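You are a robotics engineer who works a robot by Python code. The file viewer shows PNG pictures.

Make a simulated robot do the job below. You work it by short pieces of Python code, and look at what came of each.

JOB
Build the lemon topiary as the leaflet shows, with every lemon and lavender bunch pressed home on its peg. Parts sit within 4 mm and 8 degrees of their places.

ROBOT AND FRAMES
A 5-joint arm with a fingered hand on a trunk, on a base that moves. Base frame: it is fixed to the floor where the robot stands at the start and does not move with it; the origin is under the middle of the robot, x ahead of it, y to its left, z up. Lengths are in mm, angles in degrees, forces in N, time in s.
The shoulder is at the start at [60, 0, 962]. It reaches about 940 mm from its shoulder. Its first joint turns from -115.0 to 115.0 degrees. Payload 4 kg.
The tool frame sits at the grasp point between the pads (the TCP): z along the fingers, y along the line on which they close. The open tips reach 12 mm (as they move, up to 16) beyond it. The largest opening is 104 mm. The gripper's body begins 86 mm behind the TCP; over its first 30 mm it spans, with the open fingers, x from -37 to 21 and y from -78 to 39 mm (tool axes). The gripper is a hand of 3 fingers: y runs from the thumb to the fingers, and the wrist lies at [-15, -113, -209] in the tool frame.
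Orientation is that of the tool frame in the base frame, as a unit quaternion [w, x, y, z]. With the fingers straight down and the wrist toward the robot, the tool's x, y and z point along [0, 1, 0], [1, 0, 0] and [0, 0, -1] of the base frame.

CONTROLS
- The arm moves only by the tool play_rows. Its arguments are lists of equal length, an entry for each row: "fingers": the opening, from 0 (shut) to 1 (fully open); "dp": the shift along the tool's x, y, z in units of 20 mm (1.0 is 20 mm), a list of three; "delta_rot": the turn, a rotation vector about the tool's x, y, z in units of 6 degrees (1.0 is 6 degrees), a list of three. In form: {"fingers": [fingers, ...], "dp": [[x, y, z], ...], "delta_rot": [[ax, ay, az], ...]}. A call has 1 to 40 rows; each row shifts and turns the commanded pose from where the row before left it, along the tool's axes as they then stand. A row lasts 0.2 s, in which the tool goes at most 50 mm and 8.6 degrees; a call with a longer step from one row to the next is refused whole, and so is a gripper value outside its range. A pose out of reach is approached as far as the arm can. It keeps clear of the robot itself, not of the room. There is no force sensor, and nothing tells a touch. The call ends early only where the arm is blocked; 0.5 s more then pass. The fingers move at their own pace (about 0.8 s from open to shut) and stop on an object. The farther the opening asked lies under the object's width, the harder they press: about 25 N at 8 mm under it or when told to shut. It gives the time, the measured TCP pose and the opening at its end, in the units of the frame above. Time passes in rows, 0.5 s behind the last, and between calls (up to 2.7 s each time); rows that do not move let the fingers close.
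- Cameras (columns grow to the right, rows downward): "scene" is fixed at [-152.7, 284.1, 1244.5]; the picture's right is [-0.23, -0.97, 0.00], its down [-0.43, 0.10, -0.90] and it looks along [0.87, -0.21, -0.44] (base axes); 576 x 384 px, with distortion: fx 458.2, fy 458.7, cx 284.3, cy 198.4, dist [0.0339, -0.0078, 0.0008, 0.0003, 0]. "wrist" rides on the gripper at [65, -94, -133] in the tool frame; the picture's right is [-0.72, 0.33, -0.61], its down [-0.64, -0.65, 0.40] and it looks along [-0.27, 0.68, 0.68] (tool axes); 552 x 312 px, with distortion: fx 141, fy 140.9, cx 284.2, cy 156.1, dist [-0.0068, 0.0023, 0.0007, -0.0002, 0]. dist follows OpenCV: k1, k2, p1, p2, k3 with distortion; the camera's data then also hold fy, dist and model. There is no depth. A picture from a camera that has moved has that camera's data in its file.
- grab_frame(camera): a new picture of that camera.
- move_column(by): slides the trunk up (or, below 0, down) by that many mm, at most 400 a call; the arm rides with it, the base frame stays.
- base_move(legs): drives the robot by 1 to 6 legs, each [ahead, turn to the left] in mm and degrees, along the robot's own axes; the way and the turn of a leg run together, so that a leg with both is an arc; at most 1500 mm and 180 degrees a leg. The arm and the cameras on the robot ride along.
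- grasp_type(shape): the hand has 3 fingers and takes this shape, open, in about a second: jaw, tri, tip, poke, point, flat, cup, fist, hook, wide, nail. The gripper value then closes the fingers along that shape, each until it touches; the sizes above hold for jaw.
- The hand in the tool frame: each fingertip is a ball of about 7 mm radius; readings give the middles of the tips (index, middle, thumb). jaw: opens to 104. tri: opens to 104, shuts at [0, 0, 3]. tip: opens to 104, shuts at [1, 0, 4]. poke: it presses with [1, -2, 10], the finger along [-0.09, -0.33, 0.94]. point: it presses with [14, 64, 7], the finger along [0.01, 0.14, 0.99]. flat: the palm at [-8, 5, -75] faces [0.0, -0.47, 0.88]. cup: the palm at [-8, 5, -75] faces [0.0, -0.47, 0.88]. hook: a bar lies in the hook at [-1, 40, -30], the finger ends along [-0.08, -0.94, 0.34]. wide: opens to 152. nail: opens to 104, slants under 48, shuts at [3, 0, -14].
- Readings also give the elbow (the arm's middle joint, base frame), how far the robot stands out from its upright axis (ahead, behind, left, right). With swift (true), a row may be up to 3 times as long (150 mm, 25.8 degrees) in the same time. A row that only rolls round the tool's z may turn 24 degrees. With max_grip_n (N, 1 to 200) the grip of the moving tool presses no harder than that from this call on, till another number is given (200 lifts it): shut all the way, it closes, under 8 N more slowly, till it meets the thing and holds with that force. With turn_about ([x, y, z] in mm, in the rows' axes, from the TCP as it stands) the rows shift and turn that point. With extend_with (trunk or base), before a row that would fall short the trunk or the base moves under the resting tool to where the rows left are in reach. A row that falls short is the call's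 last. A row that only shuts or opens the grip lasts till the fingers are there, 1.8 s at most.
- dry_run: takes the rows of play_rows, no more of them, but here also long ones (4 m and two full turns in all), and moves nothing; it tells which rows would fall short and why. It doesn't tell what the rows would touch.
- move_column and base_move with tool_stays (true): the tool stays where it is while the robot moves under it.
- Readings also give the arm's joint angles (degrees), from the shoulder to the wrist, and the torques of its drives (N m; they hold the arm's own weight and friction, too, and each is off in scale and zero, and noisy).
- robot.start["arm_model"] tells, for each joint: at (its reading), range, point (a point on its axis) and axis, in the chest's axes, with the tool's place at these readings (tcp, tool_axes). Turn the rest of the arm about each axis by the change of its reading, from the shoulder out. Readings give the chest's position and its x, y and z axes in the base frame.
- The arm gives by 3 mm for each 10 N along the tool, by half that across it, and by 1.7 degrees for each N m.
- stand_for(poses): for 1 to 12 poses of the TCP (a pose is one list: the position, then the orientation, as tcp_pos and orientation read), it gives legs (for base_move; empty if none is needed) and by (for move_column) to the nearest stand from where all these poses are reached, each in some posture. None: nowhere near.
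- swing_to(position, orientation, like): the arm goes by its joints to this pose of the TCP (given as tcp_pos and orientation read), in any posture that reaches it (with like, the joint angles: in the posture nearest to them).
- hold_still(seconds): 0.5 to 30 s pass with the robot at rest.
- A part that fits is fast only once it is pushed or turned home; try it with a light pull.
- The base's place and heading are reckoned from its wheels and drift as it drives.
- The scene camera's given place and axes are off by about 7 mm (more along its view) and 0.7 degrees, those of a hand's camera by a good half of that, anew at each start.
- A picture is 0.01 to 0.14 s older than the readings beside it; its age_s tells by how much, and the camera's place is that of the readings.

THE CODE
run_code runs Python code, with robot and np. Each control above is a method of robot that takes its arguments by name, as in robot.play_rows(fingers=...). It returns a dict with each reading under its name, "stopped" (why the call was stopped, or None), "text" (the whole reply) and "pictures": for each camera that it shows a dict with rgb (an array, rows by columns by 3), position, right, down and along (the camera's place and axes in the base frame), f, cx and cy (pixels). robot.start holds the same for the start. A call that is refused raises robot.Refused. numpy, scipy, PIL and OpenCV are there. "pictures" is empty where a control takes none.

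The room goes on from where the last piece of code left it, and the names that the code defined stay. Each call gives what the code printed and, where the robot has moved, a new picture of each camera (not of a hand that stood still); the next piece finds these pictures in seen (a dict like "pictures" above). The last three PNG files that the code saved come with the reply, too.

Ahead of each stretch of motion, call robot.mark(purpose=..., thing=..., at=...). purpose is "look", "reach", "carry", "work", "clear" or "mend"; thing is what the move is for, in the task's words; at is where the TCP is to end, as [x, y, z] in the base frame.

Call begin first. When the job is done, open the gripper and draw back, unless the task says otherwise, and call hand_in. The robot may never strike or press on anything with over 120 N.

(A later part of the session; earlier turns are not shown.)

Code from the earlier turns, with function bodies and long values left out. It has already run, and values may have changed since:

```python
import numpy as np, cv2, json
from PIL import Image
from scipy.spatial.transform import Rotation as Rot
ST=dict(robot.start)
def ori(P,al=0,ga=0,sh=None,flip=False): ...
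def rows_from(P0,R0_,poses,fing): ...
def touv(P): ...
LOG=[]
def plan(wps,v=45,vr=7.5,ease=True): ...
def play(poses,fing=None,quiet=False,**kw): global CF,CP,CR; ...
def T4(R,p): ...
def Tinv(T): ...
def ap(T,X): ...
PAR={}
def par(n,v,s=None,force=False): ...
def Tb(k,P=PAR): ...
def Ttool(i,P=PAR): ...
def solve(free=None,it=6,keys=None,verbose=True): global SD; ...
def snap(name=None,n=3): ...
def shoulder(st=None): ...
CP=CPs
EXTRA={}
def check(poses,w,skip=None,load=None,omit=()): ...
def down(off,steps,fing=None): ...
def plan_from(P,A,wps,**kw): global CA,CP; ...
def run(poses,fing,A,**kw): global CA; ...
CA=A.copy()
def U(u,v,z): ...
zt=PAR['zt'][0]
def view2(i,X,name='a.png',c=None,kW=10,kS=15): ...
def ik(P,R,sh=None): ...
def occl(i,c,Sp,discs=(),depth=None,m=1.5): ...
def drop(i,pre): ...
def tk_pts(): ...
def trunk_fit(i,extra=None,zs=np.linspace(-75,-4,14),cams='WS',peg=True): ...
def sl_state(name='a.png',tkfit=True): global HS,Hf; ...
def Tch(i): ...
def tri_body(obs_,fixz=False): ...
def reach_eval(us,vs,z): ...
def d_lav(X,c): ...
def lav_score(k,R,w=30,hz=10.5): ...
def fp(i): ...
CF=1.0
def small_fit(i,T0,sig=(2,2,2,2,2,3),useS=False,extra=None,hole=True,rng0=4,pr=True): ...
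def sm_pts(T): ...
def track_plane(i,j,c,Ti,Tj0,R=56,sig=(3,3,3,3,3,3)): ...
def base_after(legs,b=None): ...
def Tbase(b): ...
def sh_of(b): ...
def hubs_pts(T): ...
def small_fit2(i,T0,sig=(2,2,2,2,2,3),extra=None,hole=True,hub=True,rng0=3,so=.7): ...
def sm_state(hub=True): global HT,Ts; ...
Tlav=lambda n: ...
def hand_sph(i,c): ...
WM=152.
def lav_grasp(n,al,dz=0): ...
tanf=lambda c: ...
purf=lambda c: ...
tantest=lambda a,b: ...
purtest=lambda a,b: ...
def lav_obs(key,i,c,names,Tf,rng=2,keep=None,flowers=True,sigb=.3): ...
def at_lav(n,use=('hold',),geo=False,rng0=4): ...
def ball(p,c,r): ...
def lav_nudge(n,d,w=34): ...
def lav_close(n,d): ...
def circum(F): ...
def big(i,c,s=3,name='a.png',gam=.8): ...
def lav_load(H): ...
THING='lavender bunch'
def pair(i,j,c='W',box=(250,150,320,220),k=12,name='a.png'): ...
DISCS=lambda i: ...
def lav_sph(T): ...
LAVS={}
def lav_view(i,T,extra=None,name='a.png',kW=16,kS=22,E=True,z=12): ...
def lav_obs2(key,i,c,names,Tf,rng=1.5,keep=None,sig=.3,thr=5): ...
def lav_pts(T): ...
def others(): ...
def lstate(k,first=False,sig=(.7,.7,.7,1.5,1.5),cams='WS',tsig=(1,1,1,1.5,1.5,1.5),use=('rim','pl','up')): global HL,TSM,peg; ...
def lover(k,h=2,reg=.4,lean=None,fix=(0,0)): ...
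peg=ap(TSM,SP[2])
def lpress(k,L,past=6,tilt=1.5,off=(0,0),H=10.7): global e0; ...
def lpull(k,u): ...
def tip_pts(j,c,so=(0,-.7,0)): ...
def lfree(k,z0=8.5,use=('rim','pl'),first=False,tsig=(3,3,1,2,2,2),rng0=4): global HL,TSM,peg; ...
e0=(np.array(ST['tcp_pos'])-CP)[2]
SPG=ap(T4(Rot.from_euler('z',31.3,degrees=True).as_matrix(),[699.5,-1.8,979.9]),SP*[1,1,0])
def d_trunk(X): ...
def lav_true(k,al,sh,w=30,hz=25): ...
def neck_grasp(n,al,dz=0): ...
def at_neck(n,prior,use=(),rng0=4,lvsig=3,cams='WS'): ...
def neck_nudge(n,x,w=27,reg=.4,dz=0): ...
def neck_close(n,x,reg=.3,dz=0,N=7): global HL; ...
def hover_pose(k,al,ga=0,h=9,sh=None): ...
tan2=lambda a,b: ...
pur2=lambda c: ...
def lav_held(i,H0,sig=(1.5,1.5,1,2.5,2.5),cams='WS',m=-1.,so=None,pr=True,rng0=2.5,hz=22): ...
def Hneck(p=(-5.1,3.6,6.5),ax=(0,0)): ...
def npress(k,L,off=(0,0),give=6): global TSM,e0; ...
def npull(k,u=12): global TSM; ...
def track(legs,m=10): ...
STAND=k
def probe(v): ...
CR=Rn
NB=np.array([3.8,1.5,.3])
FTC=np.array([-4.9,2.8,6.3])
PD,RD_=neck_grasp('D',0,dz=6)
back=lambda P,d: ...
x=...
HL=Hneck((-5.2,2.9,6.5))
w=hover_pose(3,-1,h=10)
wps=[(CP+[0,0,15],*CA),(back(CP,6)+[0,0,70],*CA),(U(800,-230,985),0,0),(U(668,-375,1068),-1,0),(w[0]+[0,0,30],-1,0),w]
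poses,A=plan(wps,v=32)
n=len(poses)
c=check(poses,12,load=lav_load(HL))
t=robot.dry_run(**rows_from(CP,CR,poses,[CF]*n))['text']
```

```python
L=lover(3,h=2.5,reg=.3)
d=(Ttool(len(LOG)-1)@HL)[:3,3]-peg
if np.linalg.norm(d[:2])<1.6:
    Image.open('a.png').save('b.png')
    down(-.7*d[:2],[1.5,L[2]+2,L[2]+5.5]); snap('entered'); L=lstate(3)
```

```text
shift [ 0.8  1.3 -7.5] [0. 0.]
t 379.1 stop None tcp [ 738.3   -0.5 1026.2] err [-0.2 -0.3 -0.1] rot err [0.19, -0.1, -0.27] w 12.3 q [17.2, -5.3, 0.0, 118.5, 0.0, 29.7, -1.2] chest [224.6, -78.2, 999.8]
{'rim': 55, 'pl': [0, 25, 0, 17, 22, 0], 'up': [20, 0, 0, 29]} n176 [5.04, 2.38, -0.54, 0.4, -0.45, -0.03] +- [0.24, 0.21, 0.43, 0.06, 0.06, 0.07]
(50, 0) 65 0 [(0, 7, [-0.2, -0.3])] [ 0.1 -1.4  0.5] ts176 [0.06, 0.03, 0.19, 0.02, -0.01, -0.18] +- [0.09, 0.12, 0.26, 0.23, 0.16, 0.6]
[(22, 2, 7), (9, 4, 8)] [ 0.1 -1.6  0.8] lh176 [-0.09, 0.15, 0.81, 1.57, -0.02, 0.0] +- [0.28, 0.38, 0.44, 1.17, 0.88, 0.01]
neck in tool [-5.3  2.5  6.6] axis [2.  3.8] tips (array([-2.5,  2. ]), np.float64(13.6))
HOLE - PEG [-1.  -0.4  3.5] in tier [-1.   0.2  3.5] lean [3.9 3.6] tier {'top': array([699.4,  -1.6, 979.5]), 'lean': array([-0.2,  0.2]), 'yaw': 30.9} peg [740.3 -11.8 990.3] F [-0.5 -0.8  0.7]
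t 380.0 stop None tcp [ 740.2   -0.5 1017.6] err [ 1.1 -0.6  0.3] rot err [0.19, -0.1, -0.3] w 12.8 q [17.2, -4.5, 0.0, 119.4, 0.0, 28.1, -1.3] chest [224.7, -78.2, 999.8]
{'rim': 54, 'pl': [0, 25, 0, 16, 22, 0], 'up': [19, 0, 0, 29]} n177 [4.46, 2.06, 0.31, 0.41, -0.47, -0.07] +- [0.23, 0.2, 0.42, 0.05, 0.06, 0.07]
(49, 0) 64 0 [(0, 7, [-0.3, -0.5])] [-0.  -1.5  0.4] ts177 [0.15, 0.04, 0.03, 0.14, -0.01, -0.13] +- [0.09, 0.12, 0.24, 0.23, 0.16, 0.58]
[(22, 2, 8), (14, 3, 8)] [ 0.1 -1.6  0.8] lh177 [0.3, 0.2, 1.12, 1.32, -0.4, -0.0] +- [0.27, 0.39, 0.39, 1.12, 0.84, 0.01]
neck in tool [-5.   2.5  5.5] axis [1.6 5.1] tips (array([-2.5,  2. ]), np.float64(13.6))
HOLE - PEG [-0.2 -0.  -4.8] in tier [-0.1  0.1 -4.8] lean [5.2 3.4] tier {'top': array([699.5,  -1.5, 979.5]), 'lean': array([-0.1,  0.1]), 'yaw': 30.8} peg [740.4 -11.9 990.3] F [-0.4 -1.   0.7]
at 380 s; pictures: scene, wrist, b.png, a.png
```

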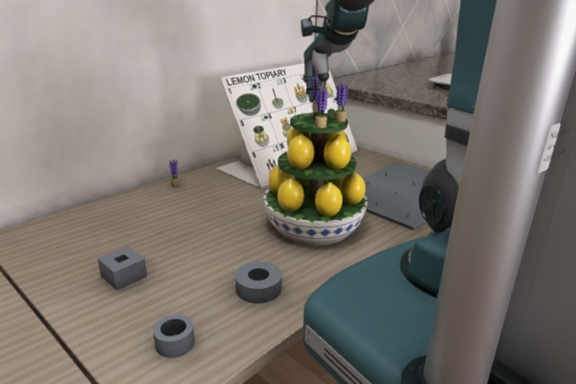

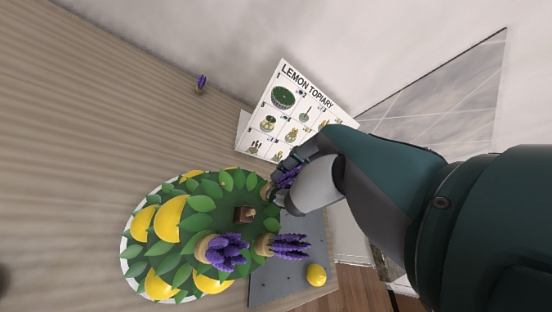

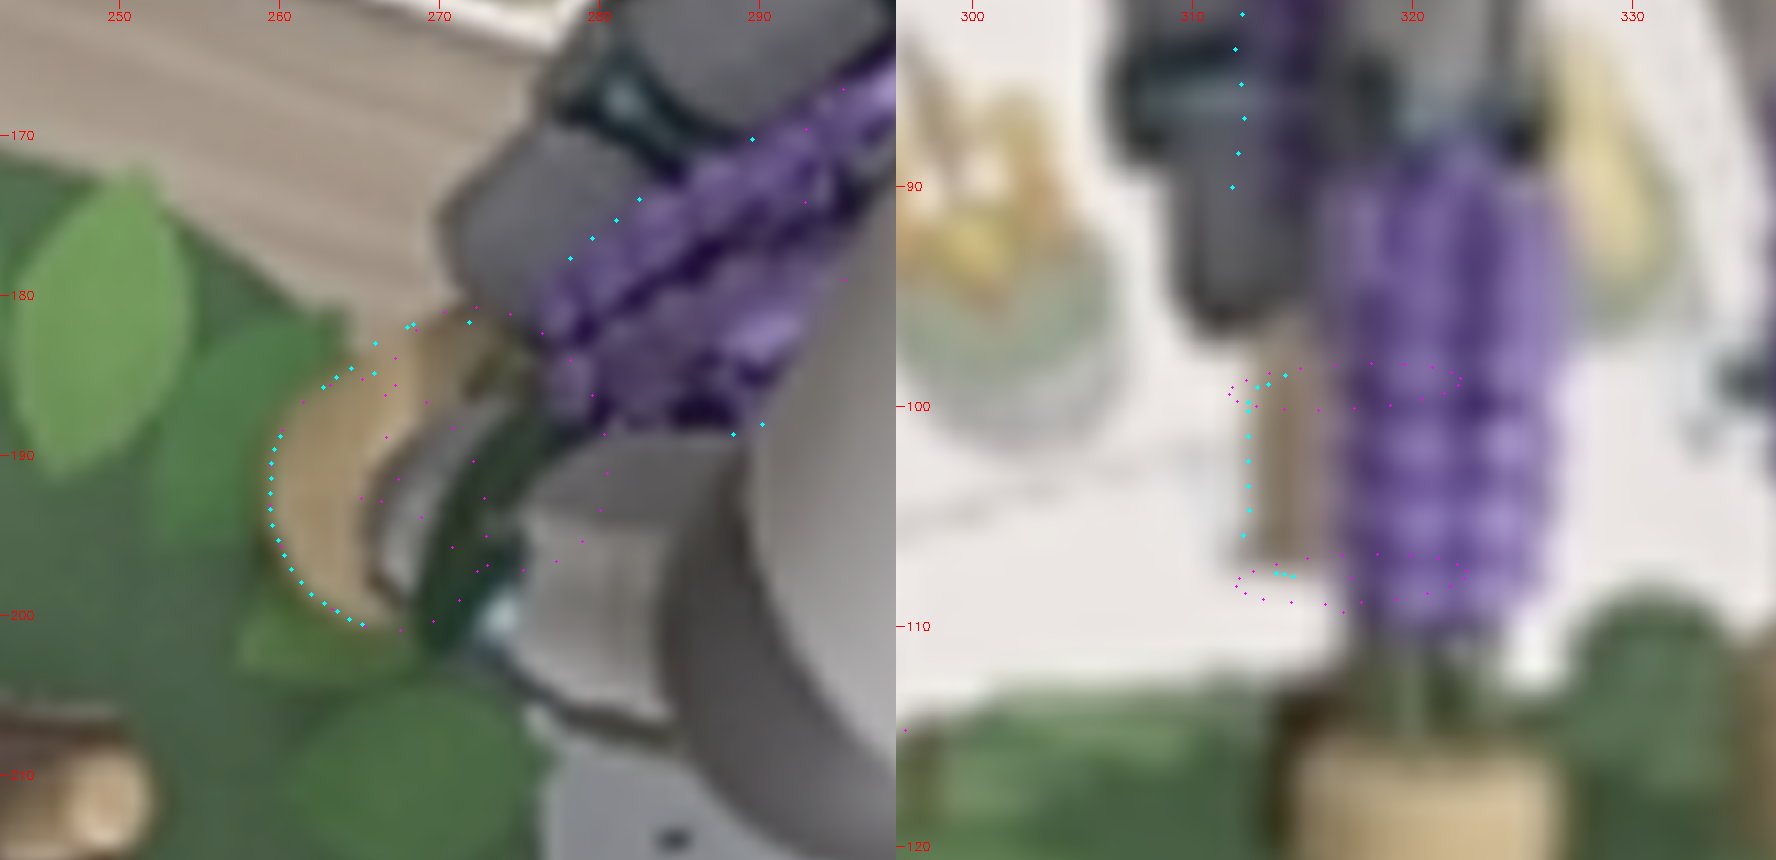

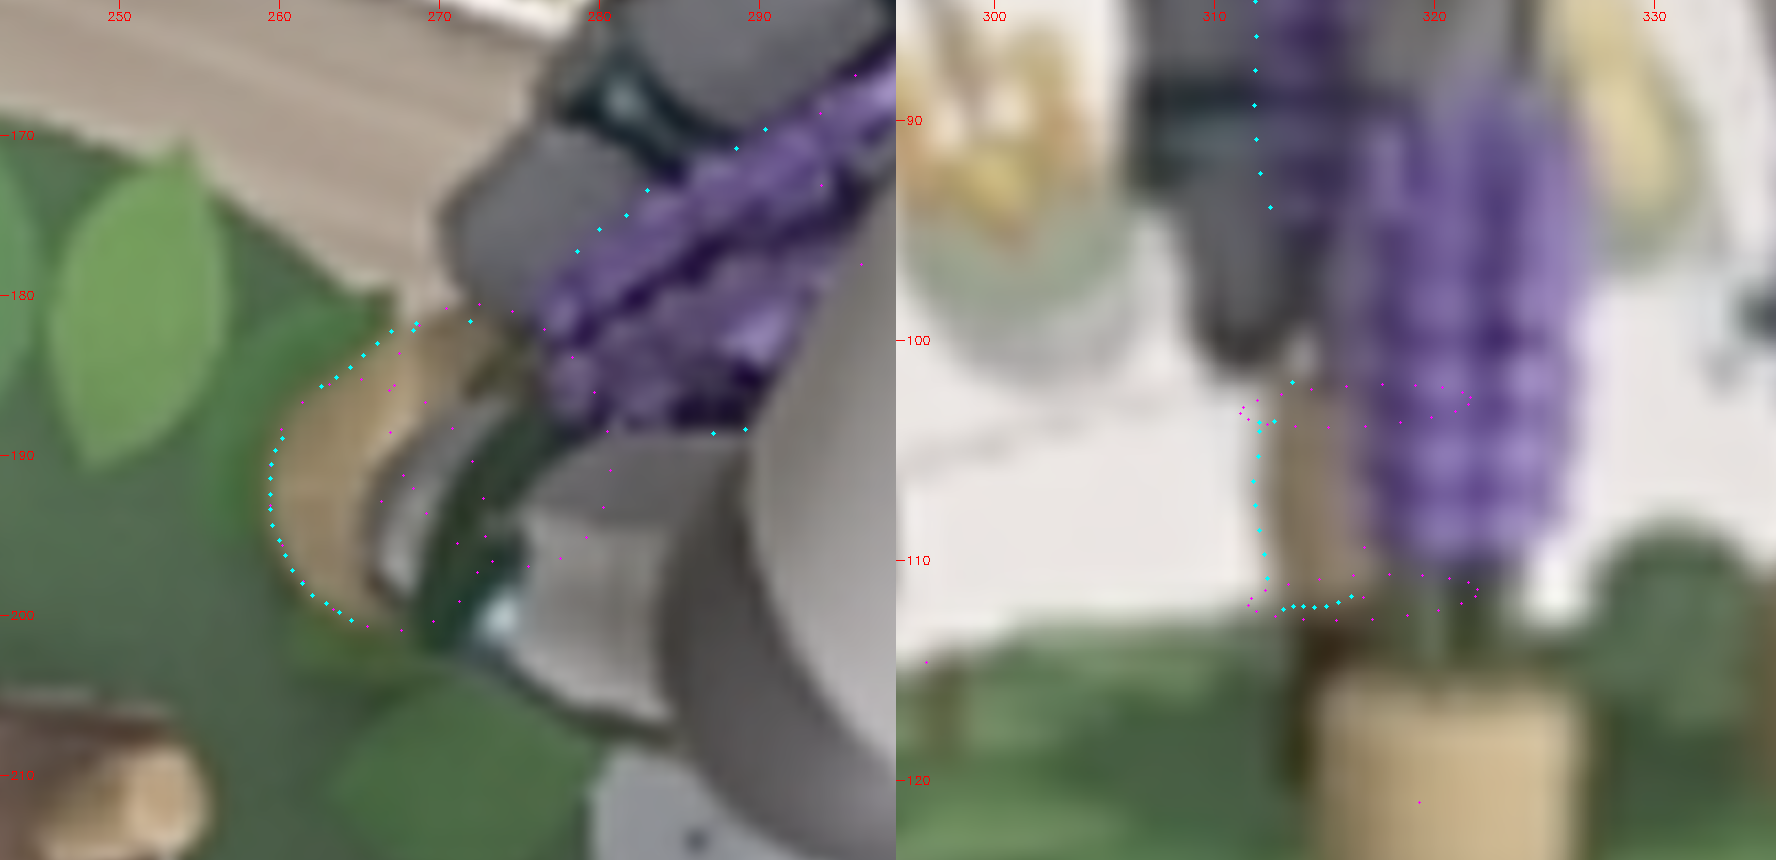

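```python
L=npress(3,L,off=(-1.2,-.8),give=6.3)
Image.open('a.png').save('c.png')
if L[2]<-9.6:
    g=(np.array(ST['tcp_pos'])-CP)[2]-e0
    L=npull(3,g+6.2); pair(-2,-1,'S',(285,80,355,150),12,'b.png')
```

```text
D 16.987651669590466
t 381.5 stop None tcp [ 739.9    0.1 1009.3] err [2.  0.8 9. ] rot err [0.39, -0.74, -0.21] w 12.1 q [17.2, -4.1, 0.0, 120.8, 0.0, 25.6, -1.3] chest [224.1, -78.4, 999.9]
give 8.7 [[6.5, 9.8, 4.0], [-10.6, 13.8, 3.1], [0.2, -11.4, 1.4]] F [ 7.7 -1.8 11.1]
{'rim': 53, 'pl': [0, 24, 0, 16, 22, 0]} n178 [4.1, 1.26, 0.51, 0.32, -0.48, -0.17] +- [0.28, 0.27, 0.46, 0.07, 0.07, 0.07]
(50, 0) 64 0 [(0, 7, [-0.1, -0.1])] [ 0.1 -1.3  0.4] ts178 [-0.29, 0.58, -0.19, 0.26, 0.7, 0.54] +- [0.09, 0.1, 0.23, 0.22, 0.15, 0.59]
[(14, 0, 4), (5, 4, 8)] [ 0.1 -1.3  0.4] lh178 [0.04, -0.01, -0.1, -0.22, -0.01, -0.0] +- [0.45, 0.58, 0.76, 2.09, 1.77, 0.01]
neck in tool [-5.5  2.9  2.8] axis [-0.7  2.8] tips (array([-4.5,  1.5]), np.float64(13.7))
in tier [  0.3  -0.4 -10.5] lean [2.3 0.8] {'top': array([700.4,  -1.5, 979.8]), 'lean': array([ 2.6, -0.3]), 'yaw': 31.3}
t 383.2 stop None tcp [ 738.3    0.6 1016.3] err [0.4 1.3 1.1] rot err [0.36, -0.09, -0.07] w 11.5 q [17.1, -4.8, 0.0, 119.8, 0.0, 27.8, -1.2] chest [224.6, -78.2, 999.8]
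give 0.8 [[6.5, 9.8, 2.7], [-10.7, 12.9, 2.9], [0.4, -12.3, 2.0]] F [-0.1 -1.4 -0.2]
{'rim': 55, 'pl': [0, 24, 0, 16, 22, 0]} n179 [4.45, 0.89, 0.55, 0.24, -0.47, -0.24] +- [0.29, 0.28, 0.48, 0.07, 0.07, 0.07]
(53, 0) 64 0 [(0, 7, [0.1, -0.0])] [ 0.2 -1.4  0.5] ts179 [0.83, 2.12, 5.1, -0.49, 0.07, -2.39] +- [0.09, 0.1, 0.24, 0.25, 0.16, 0.6]
[(11, 0, 6), (4, 0, 8)] [ 0.2 -1.4  0.5] lh179 [0.01, 0.04, -0.06, -0.21, 0.0, -0.0] +- [0.57, 0.71, 1.56, 2.18, 1.85, 0.01]
neck in tool [-5.2  1.4  3. ] axis [0.9 0.2] tips (array([-4. ,  0.8]), np.float64(13.8))
in tier [-0.2 -0.3 -9.9] lean [0.1 2. ] {'top': array([698.5,   1.1, 985. ]), 'lean': array([-0.1,  0.7]), 'yaw': 28.9}
tier at the peg [739.1 -10.6 985.2]
at 383 s; pictures: scene, wrist, c.png, a.png, b.png
```

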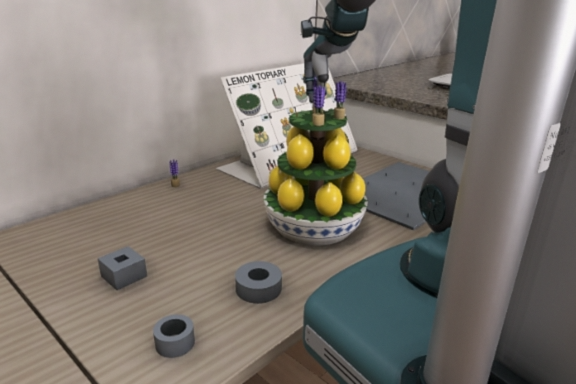

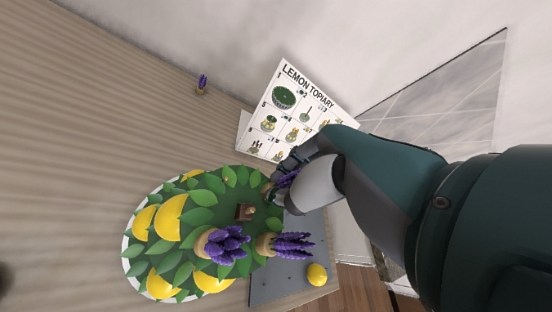

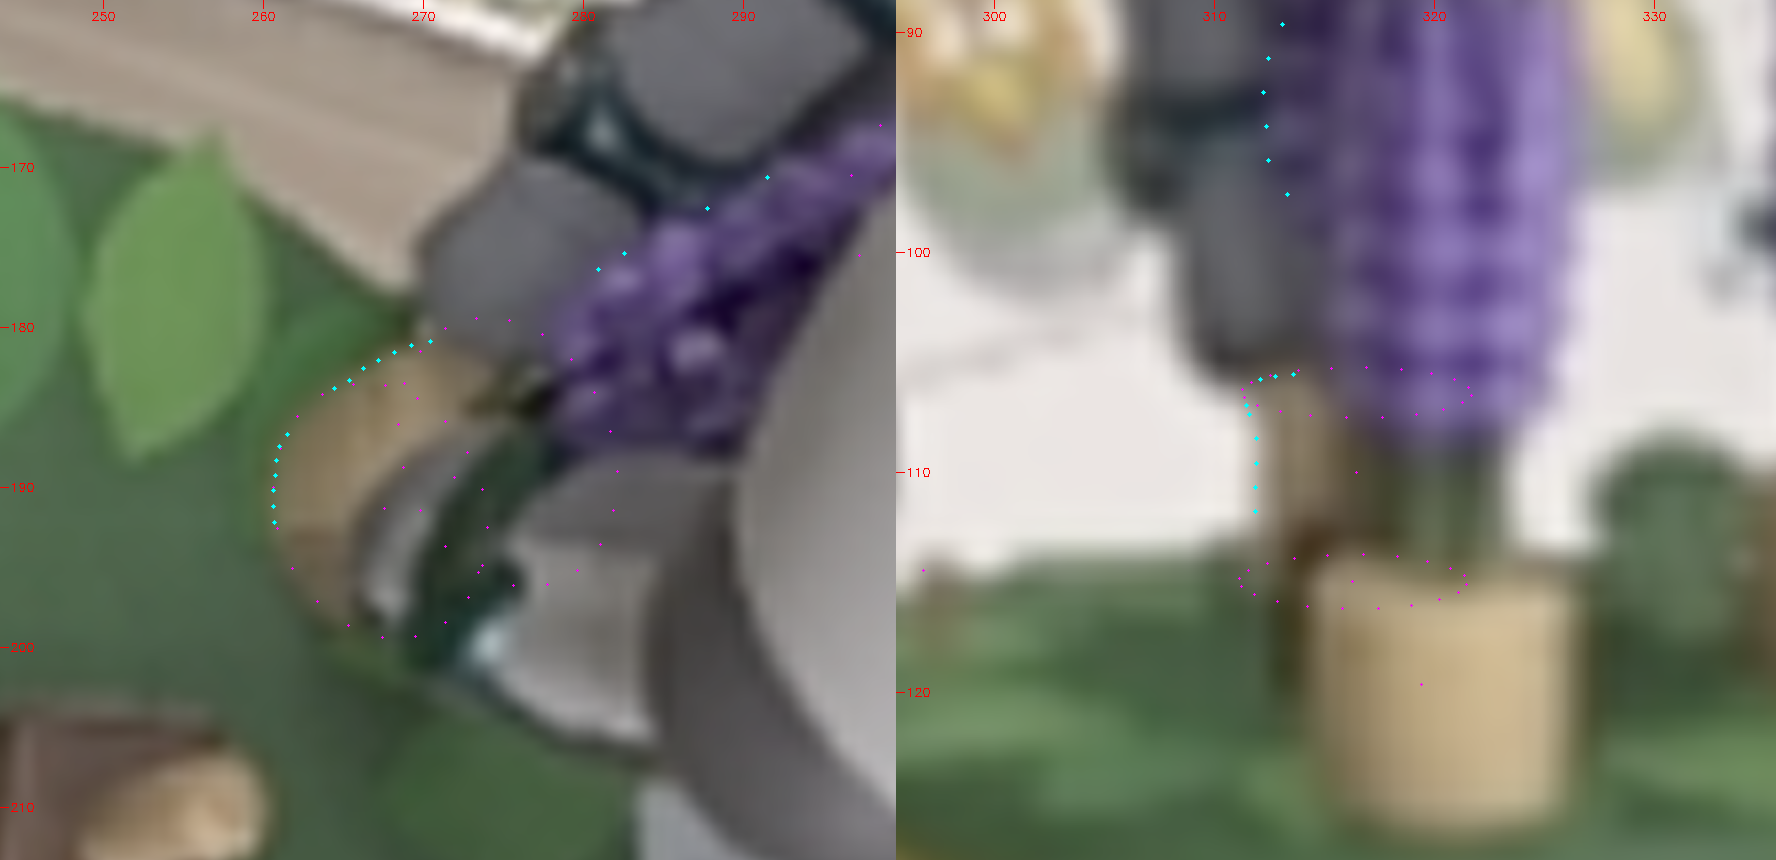

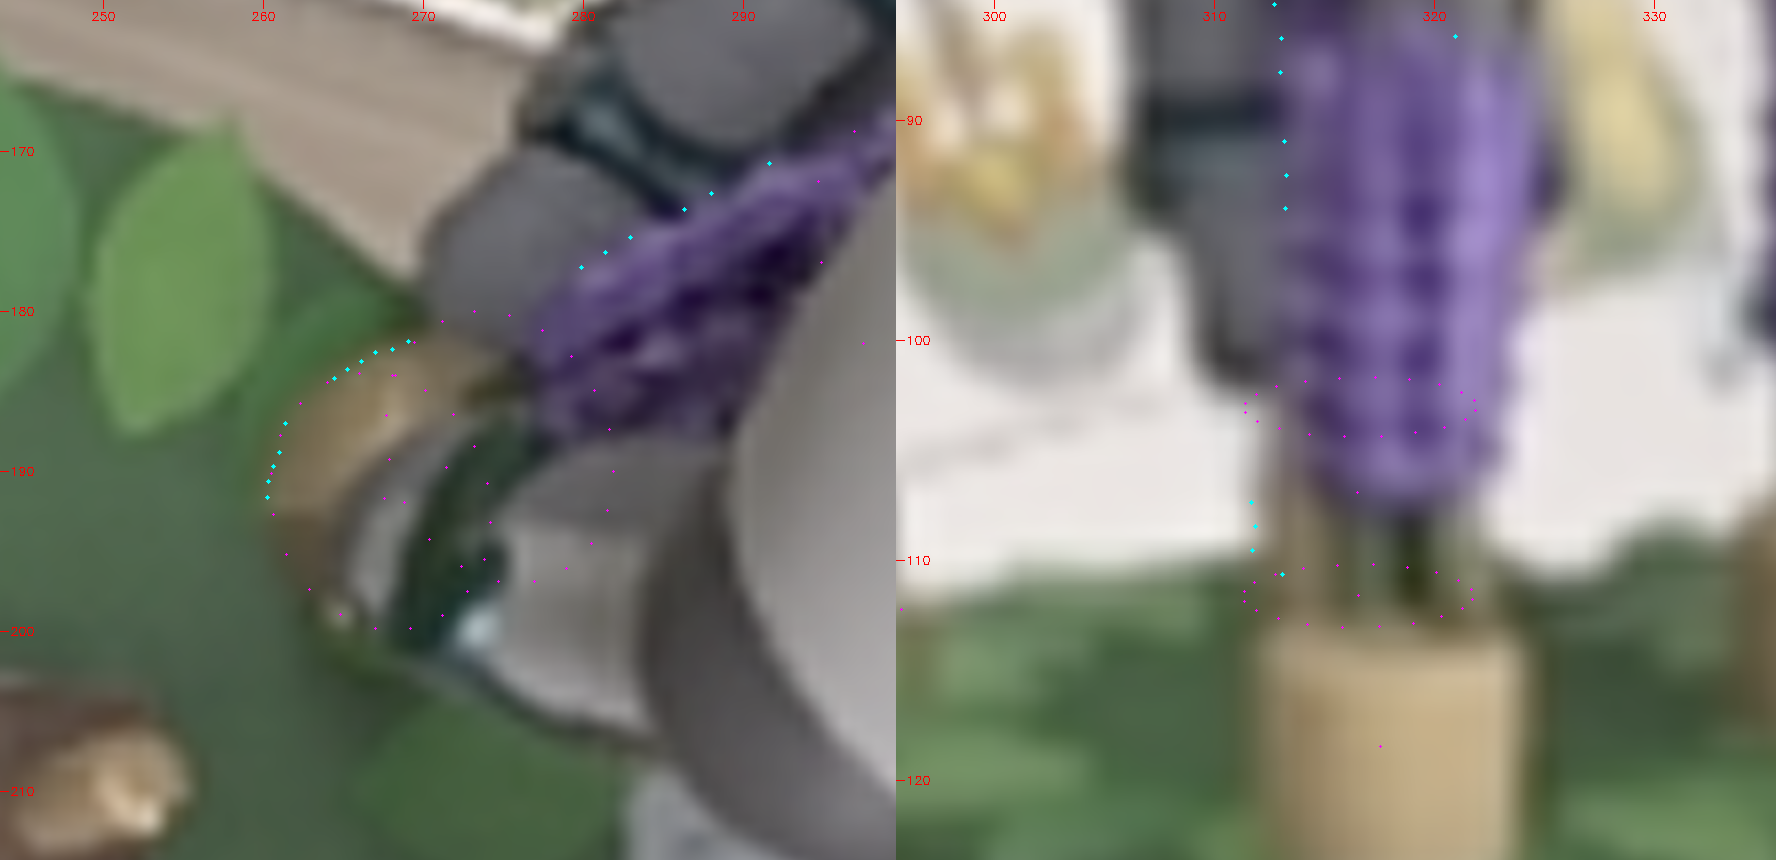

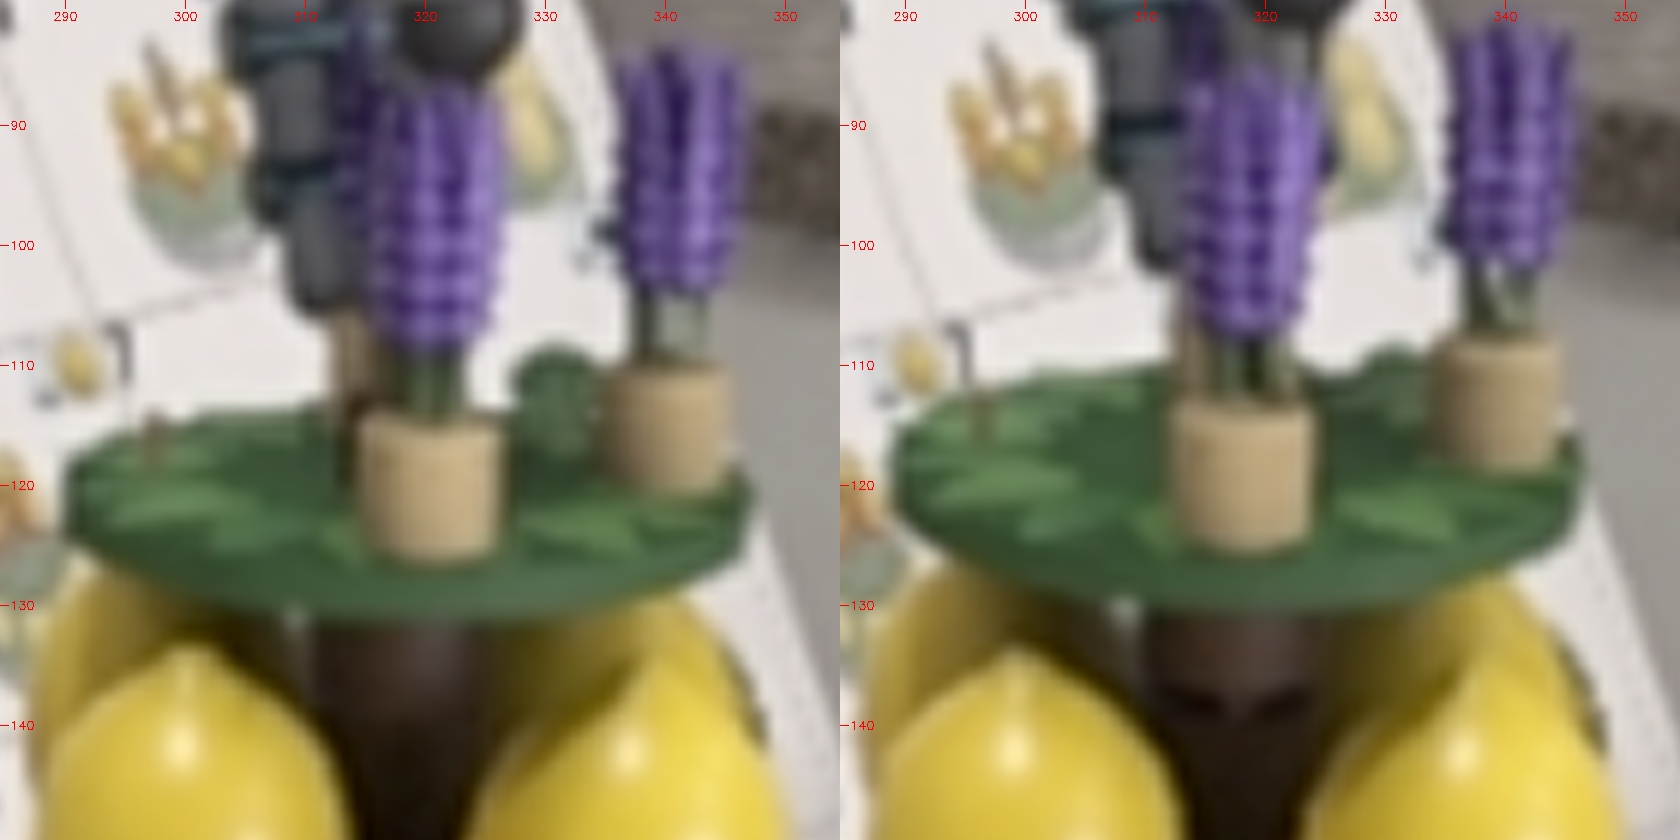

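```python
LAVS[3]=T4(np.eye(3),SPG[3]); EXTRA['on3']=lambda X:d_lav(X,SPG[3])
for j in (172,173,175):
    par('lv',PAR['lavB'][:2].copy(),[5,5],force=True); Tf=lambda P:T4(np.eye(3),[P['lv'][0],P['lv'][1],zt])
    for it in range(3):
        o=lav_obs('lv',j,'W',['lv'],Tf,rng=3 if it==0 else 2,keep=occl(j,'W',hand_sph(j,'W'),m=0)); solve(['lv'],verbose=False)
    drop(j,'lv'); print(j,o,PAR['lv']-PAR['lavB'][:2])
    if j==172: lvB=PAR['lv'].copy()
PAR['lavB'][:2]=(PAR['lavB'][:2]+2*lvB)/3; print(touv(PAR['lavB'][:2]))
P0=CP+[.8,-1.5,-5.5]
rel=[(CP+(P0-CP)*t,ori(CP+(P0-CP)*t,*CA)) for t in(.6,1,1)]; frel=[CF*WM,CF*WM,26]
PB,_=neck_grasp('B',0,dz=6); PB=back(PB,1)
wps=[(P0+[0,0,25],-1,0),(P0+[0,0,58],0,0),(P0+[0,0,70],0,0),(U(700,-345,1078),0,0),(U(860,-285,990),0,0),(back(PB,30)+[0,0,125],0,0),(PB+[0,0,75],0,0),(PB+[0,0,40],0,0),(PB,0,0)]
poses,A=plan_from(P0,CA,wps,v=32); n=len(poses); ww=np.interp(np.arange(n),[0,1,3,6,n],[30,34,36,39,39])
print(check(rel,26))
for j in range(n): print(j,touv(ap(Tb(STAND),poses[j][0])[:2]).round(),poses[j][0][2].round(),check(poses[max(j-1,0):j+1],ww[j]),ik(*poses[j])['d'])
print(robot.dry_run(**rows_from(CP,CR,rel+poses,[CF]*(n+3)))['text'][:100])
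```

```text
172 (25, 7, 6) [-0.  -0.2]
173 (25, 7, 2) [ 0.4 -0.5]
175 (25, 0, 16) [-3.1 -3. ]
[ 992.7 -277. ]
{'trunk': 5, 'upper': 43, 'sl2': 54, 'top': 18, 'on2': 8, 'on1': 23, 'on3': -1}
0 [ 619. -399.] 1026.0 {'trunk': 11, 'upper': 57, 'top': 34, 'on2': 13, 'on1': 29, 'on3': 1} 420
1 [ 619. -399.] 1057.0 {'trunk': 10, 'upper': 58, 'top': 34, 'on2': 12, 'on1': 29, 'on3': 3} 439
2 [ 627. -393.] 1080.0 {'trunk': 36, 'on2': 18, 'on1': 35, 'on3': 4} 456
3 [ 653. -375.] 1079.0 {'trunk': 57, 'on2': 35, 'on1': 46, 'on3': 22} 469
4 [ 679. -357.] 1079.0 {'on1': 56, 'on3': 28} 483
5 [ 707. -341.] 1077.0 {'on3': 49} 500
6 [ 735. -328.] 1071.0 {} 515
7 [ 761. -316.] 1058.0 {} 529
8 [ 787. -306.] 1042.0 {} 541
9 [ 812. -298.] 1025.0 {} 555
10 [ 837. -291.] 1007.0 {} 569
11 [ 862. -284.] 988.0 {} 584
12 [ 888. -279.] 970.0 {} 602
13 [ 912. -275.] 950.0 {} 619
14 [ 935. -273.] 928.0 {'wall': 60} 636
15 [ 956. -272.] 904.0 {'wall': 39} 652
16 [ 976. -274.] 879.0 {'wall': 19} 668
17 [ 988. -275.] 850.0 {'wall': 7, 'lavB': 33} 676
18 [ 988. -275.] 819.0 {'wall': 7, 'lavB': 6} 674
19 [ 988. -275.] 787.0 {'table': 37, 'wall': 7, 'lavB': 4} 673
20 [ 988. -275.] 777.0 {'table': 28, 'wall': 7, 'lavB': 4} 673
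every row is in reach
fingertips at the last pose, as now bent (base frame): [[988.0, 311.0, 774.0],
at 383 s; pictures: scene, wrist
```

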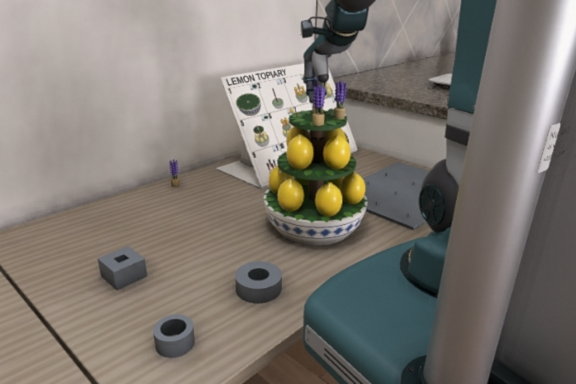

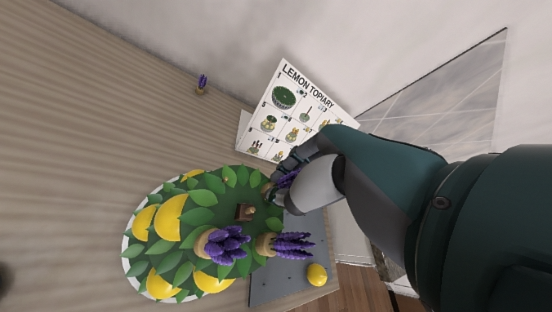

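```python
wps=[(P0+[0,0,25],-1,0),(P0+[0,0,58],0,0),(P0+[0,0,70],0,0),(U(700,-345,1078),0,0),(U(850,-287,990),0,0),(back(PB,32)+[0,0,120],0,0),(back(PB,4)+[0,0,70],0,0),(back(PB,2)+[0,0,35],0,0),(back(PB,1),0,0)]
poses,A=plan_from(P0,CA,wps,v=29); n=len(poses); ww=np.interp(np.arange(n),[0,1,3,6,n],[30,34,36,39,39]); print(check(poses,ww))
robot.mark(purpose='clear',thing=THING,at=(P0+[0,0,70]).round(1).tolist())
r=play(rel+poses[:4],[x/WM for x in frel+list(ww[:4])],max_grip_n=8); snap('three bunches on')
robot.mark(purpose='reach',thing=THING,at=(PB-[0,0,6]).round(1).tolist())
r=run(poses[4:],[x/WM for x in ww[4:]],A); print(r['fingertips']); snap('around lavender B')
x,H=at_neck('B',np.r_[NB,.05,-.3,-.1],rng0=5); big(-2,'W',3,'b.png')
```

```text
{'trunk': 10, 'table': 28, 'wall': 8, 'lavB': 2, 'upper': 56, 'top': 32, 'on2': 12, 'on1': 28, 'on3': 1}
t 385.8 stop None tcp [ 749.3   26.8 1079.3] err [-0.6  1.  -0. ] rot err [0.15, 0.17, 0.05] w 34.8 q [14.1, -4.6, 0.0, 109.1, 0.0, 38.6, 0.4] chest [224.6, -78.1, 999.8]
t 390.0 stop None tcp [980.3 300.8 776.7] err [-0.2 -0.1 -0.6] rot err [-0.01, 0.41, -0.02] w 38.1 q [-3.6, 69.3, 0.0, 42.7, 0.0, 31.3, 0.2] chest [224.7, -78.0, 999.8]
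[[5.0, 25.7, 3.2], [-11.2, 26.1, 3.8], [-0.9, -28.0, 3.1]]
(28, 4) moved [-2.7  0.9] neck in tool [-2.6  2.2 11.8] off [ 2.3 -0.6  5.5] in base [-1.5  1.8 -5.5]
at 390 s; pictures: scene, wrist, a.png, b.png
```

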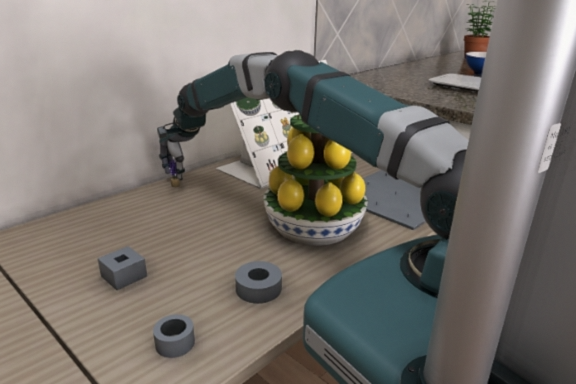

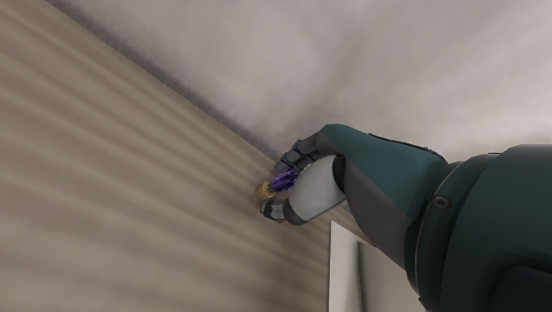

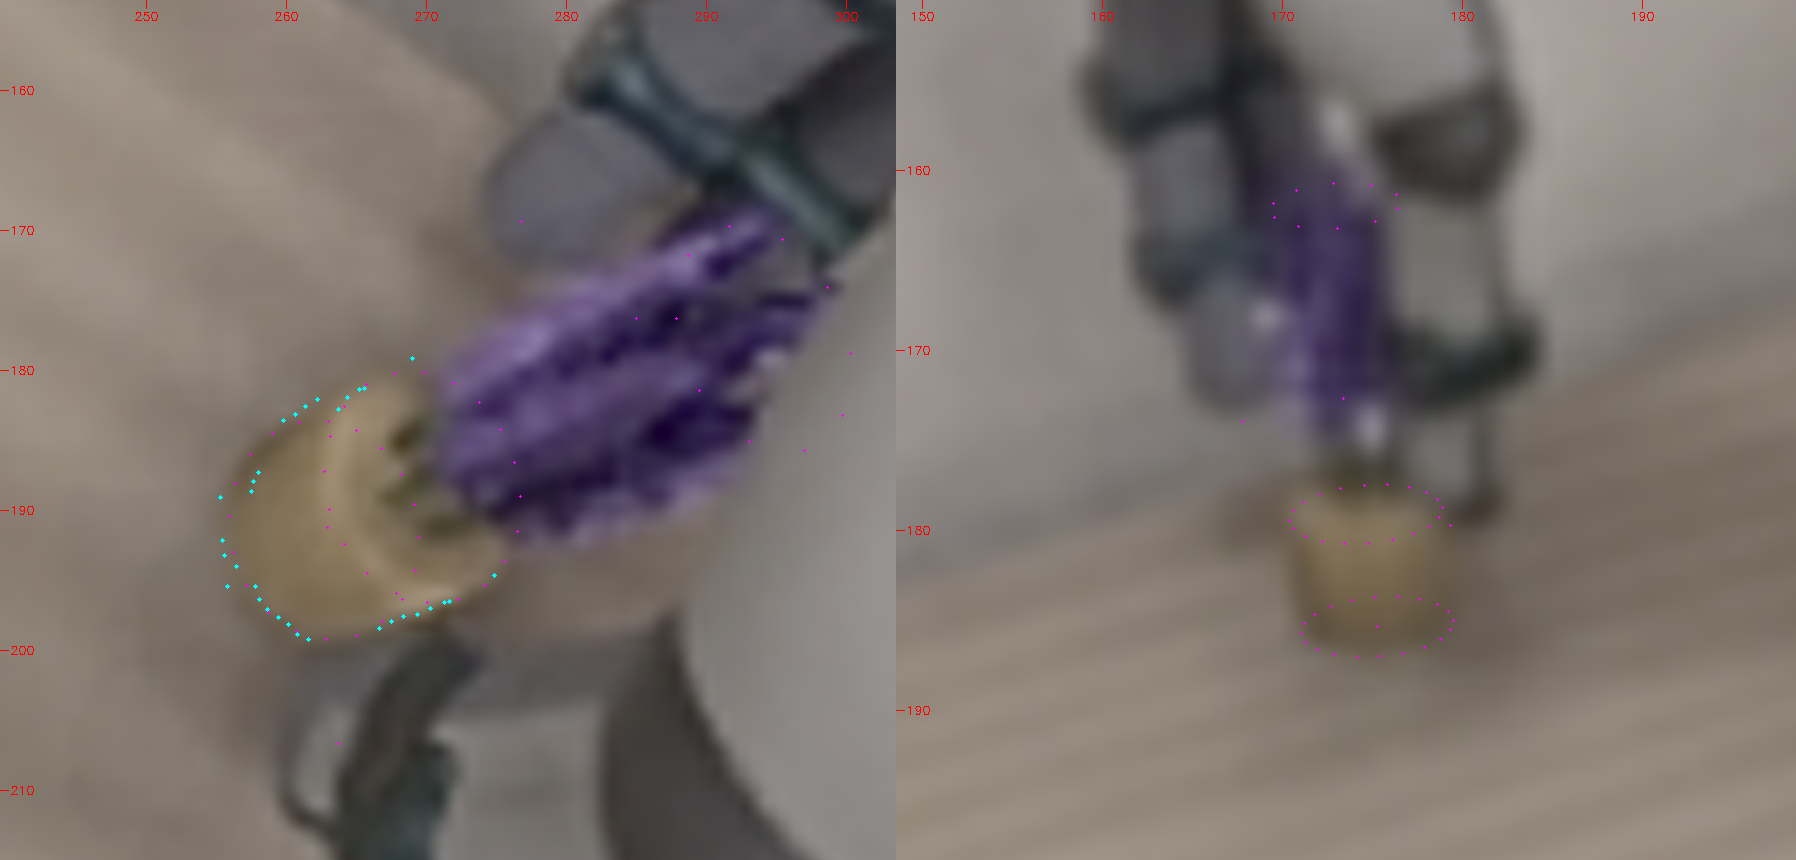

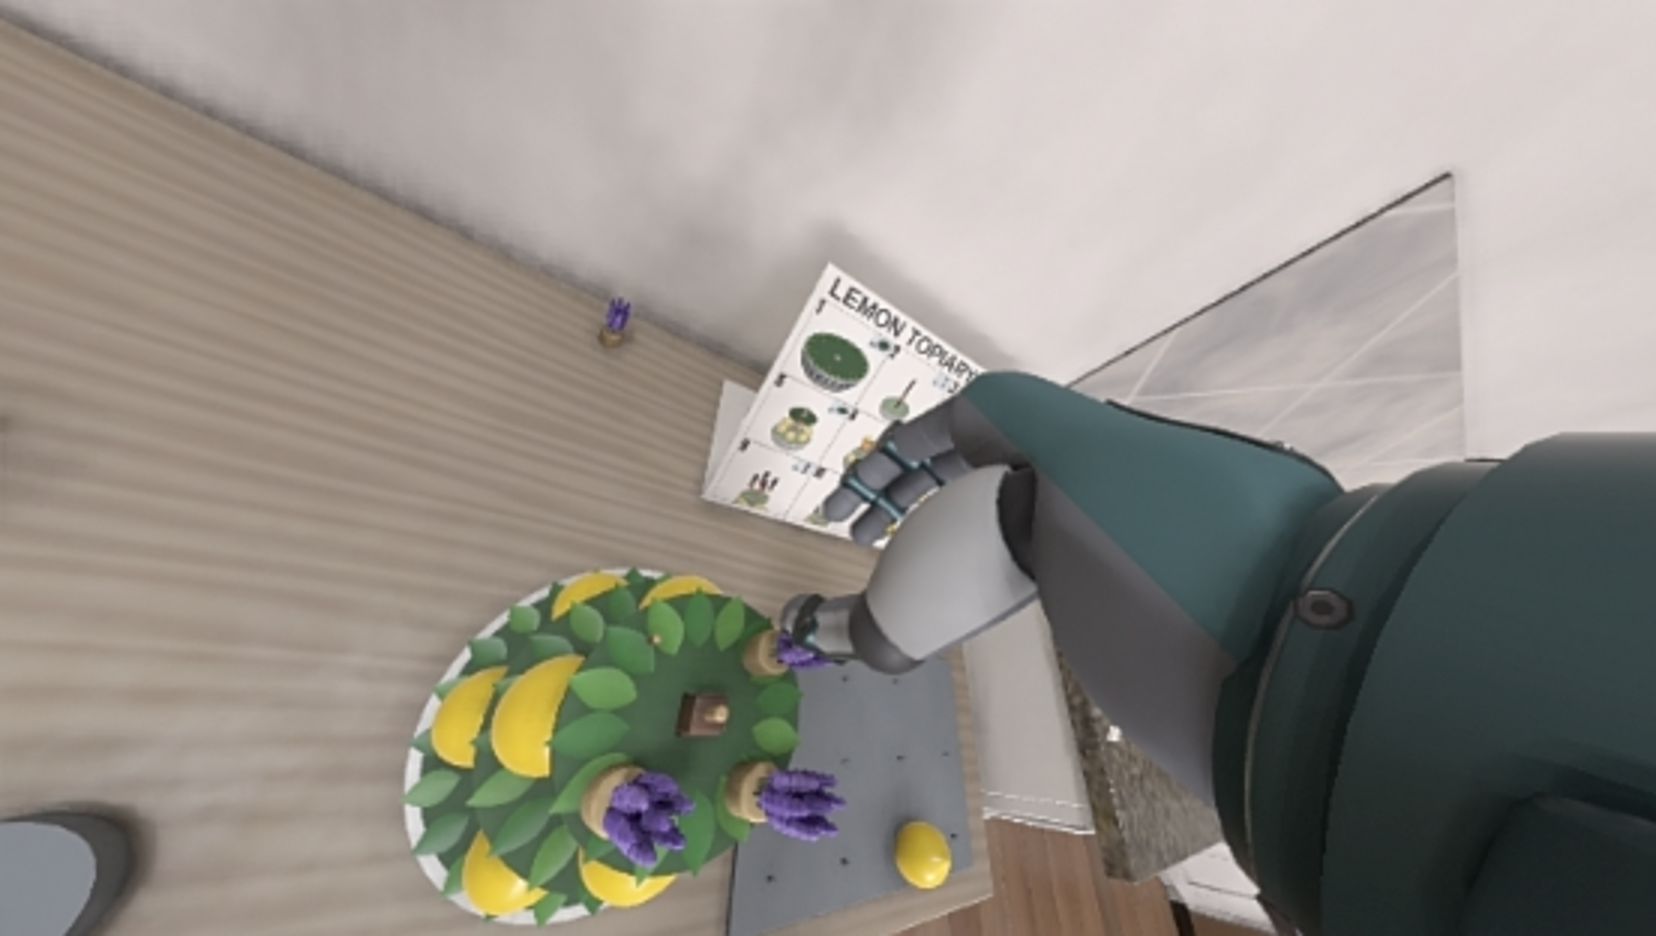

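```python
x,H=neck_nudge('B',x)
if np.linalg.norm(x-FTC)<3.2:
    Image.open('a.png').save('b.png'); x,H=neck_close('B',x)
```

```text
shift [-1.6  1.8 -5.8]
t 390.9 stop None tcp [979.8 303.1 771.7] err [0.9 0.4 0.1] rot err [0.15, 0.45, -0.02] w 30.9 q [-3.7, 69.8, 0.0, 42.8, 0.0, 30.7, 0.3] chest [224.5, -78.2, 999.8]
(12, 0) moved [ 2.5 -0.1] neck in tool [-7.4  6.9  6.9] off [-2.5  4.1  0.6] in base [ 4.8 -0.4 -0.6]
at 391 s; pictures: scene, wrist, a.png
```

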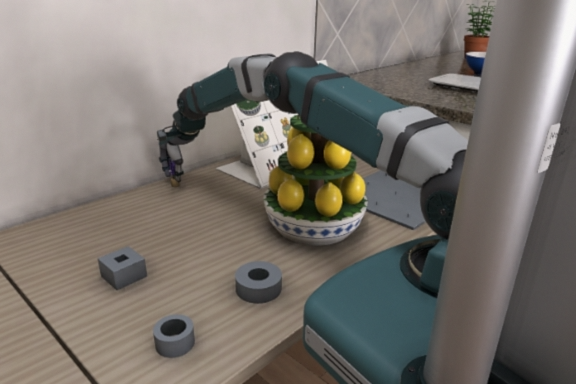

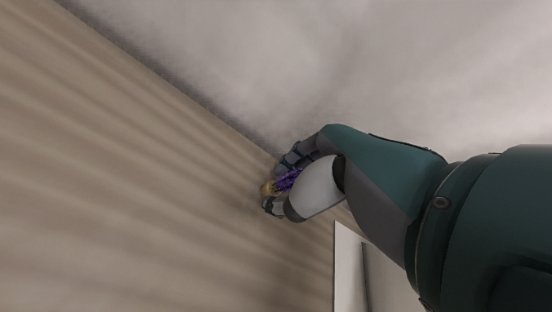

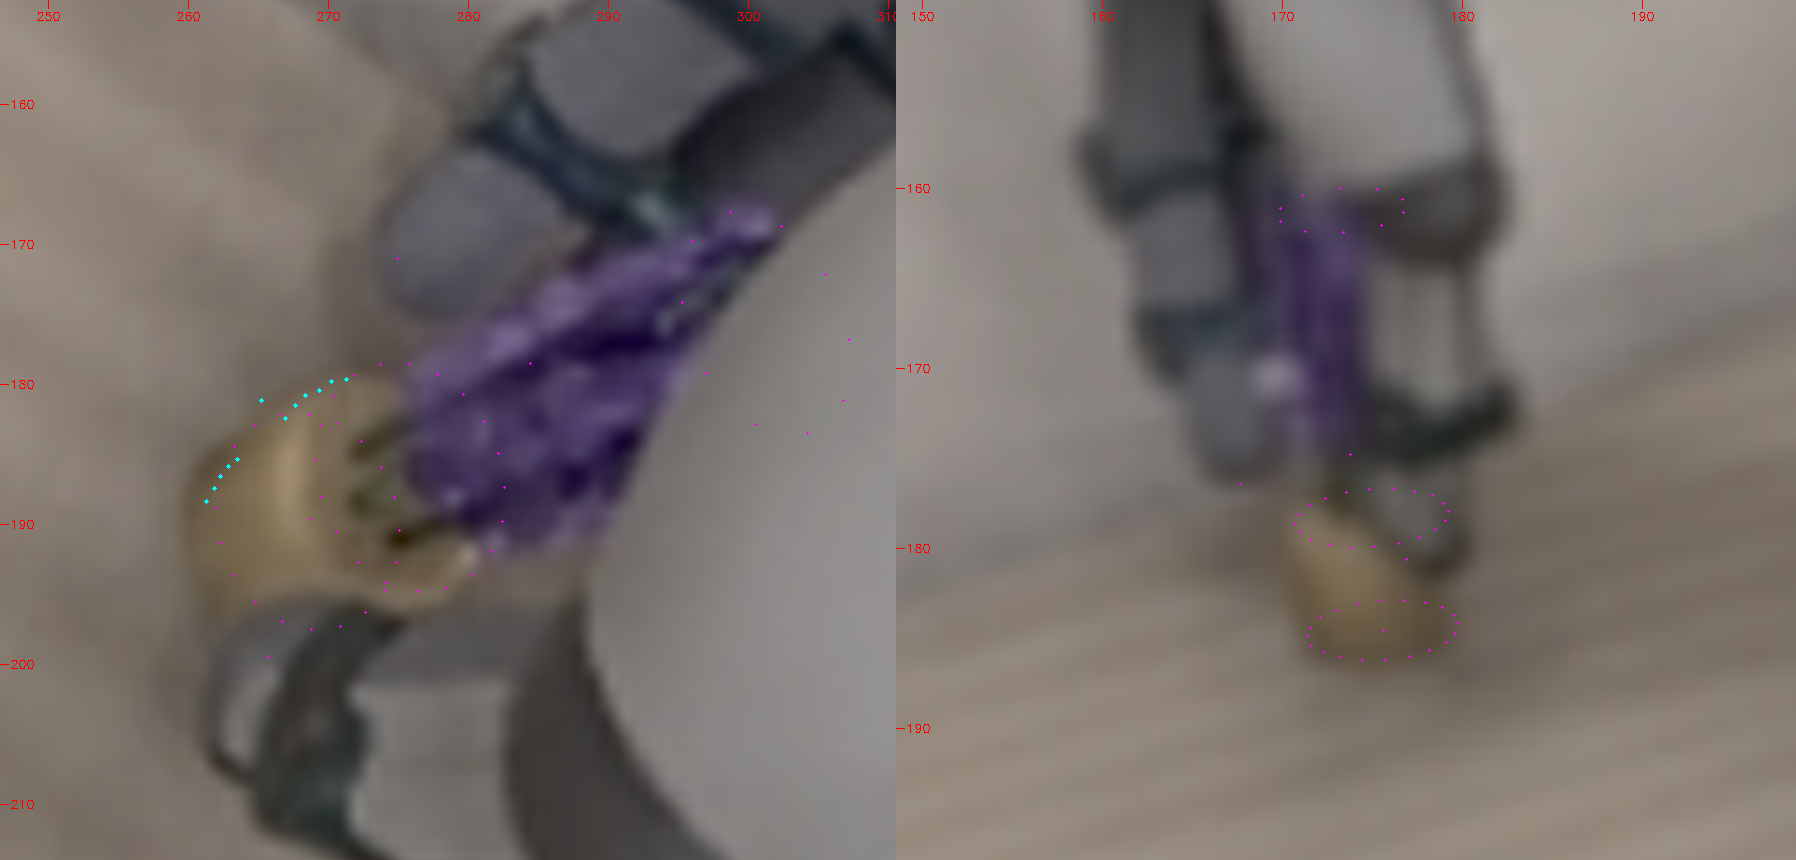

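```python
i=len(LOG)-1; PAR['lavB'][:2]+=[-2.7,.9]
x0=ap(Tinv(Ttool(i)),np.r_[PAR['lavB'][:2],zt+27]); print('from the earlier fit',x0-FTC)
par('lv',PAR['lavB'][:2].copy(),[1.5,1.5],force=True); Tf=lambda P:T4(np.eye(3),[P['lv'][0],P['lv'][1],zt])
tan_keep=tan2; tan2=lambda a,b:a[0]>a[1]>a[2] and tanf(a)>45 and tanf(b)<tanf(a)-20
for it in range(3):
    o=lav_obs2('lh',i,'W',['lv'],Tf,rng=1.2,thr=3,keep=occl(i,'W',hand_sph(i,'W'),m=-1)); solve(['lv'],verbose=False)
tan2=tan_keep
x=ap(Tinv(Ttool(i)),np.r_[PAR['lv'],zt+27]); print(o,x-FTC,CR@(x-FTC)); lav_view(i,Tf(PAR),z=25,kW=14,kS=18,name='b.png'); drop(i,'lh')
if np.linalg.norm(x-FTC)<2.5: x,H=neck_close('B',x)
```

```text
from the earlier fit [ 0.6 -0.2  0.6]
(18, 3) [0.1 0.1 0.6] [ 0.1  0.1 -0.6]
shift [ 0.3  0.3 -0.6]
t 393.0 stop None tcp [979.4 303.1 771. ] err [0.2 0.2 0.1] rot err [0.15, 0.45, -0.03] w 13.2 q [-3.7, 69.8, 0.0, 42.9, 0.0, 30.6, 0.3] chest [224.6, -78.1, 999.8]
[[6.3, 10.3, 3.0], [-11.1, 14.7, 4.2], [0.2, -12.0, 2.3]] 13.2 (array([-5.2,  1.5]), np.float64(14.5))
(5, 0) moved [ 3.9 -2.2] neck in tool [-8.8  4.8  5.7] off [-3.9  2.  -0.6] in base [ 3.5 -2.7  0.6]
at 393 s; pictures: scene, wrist, b.png, a.png
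```

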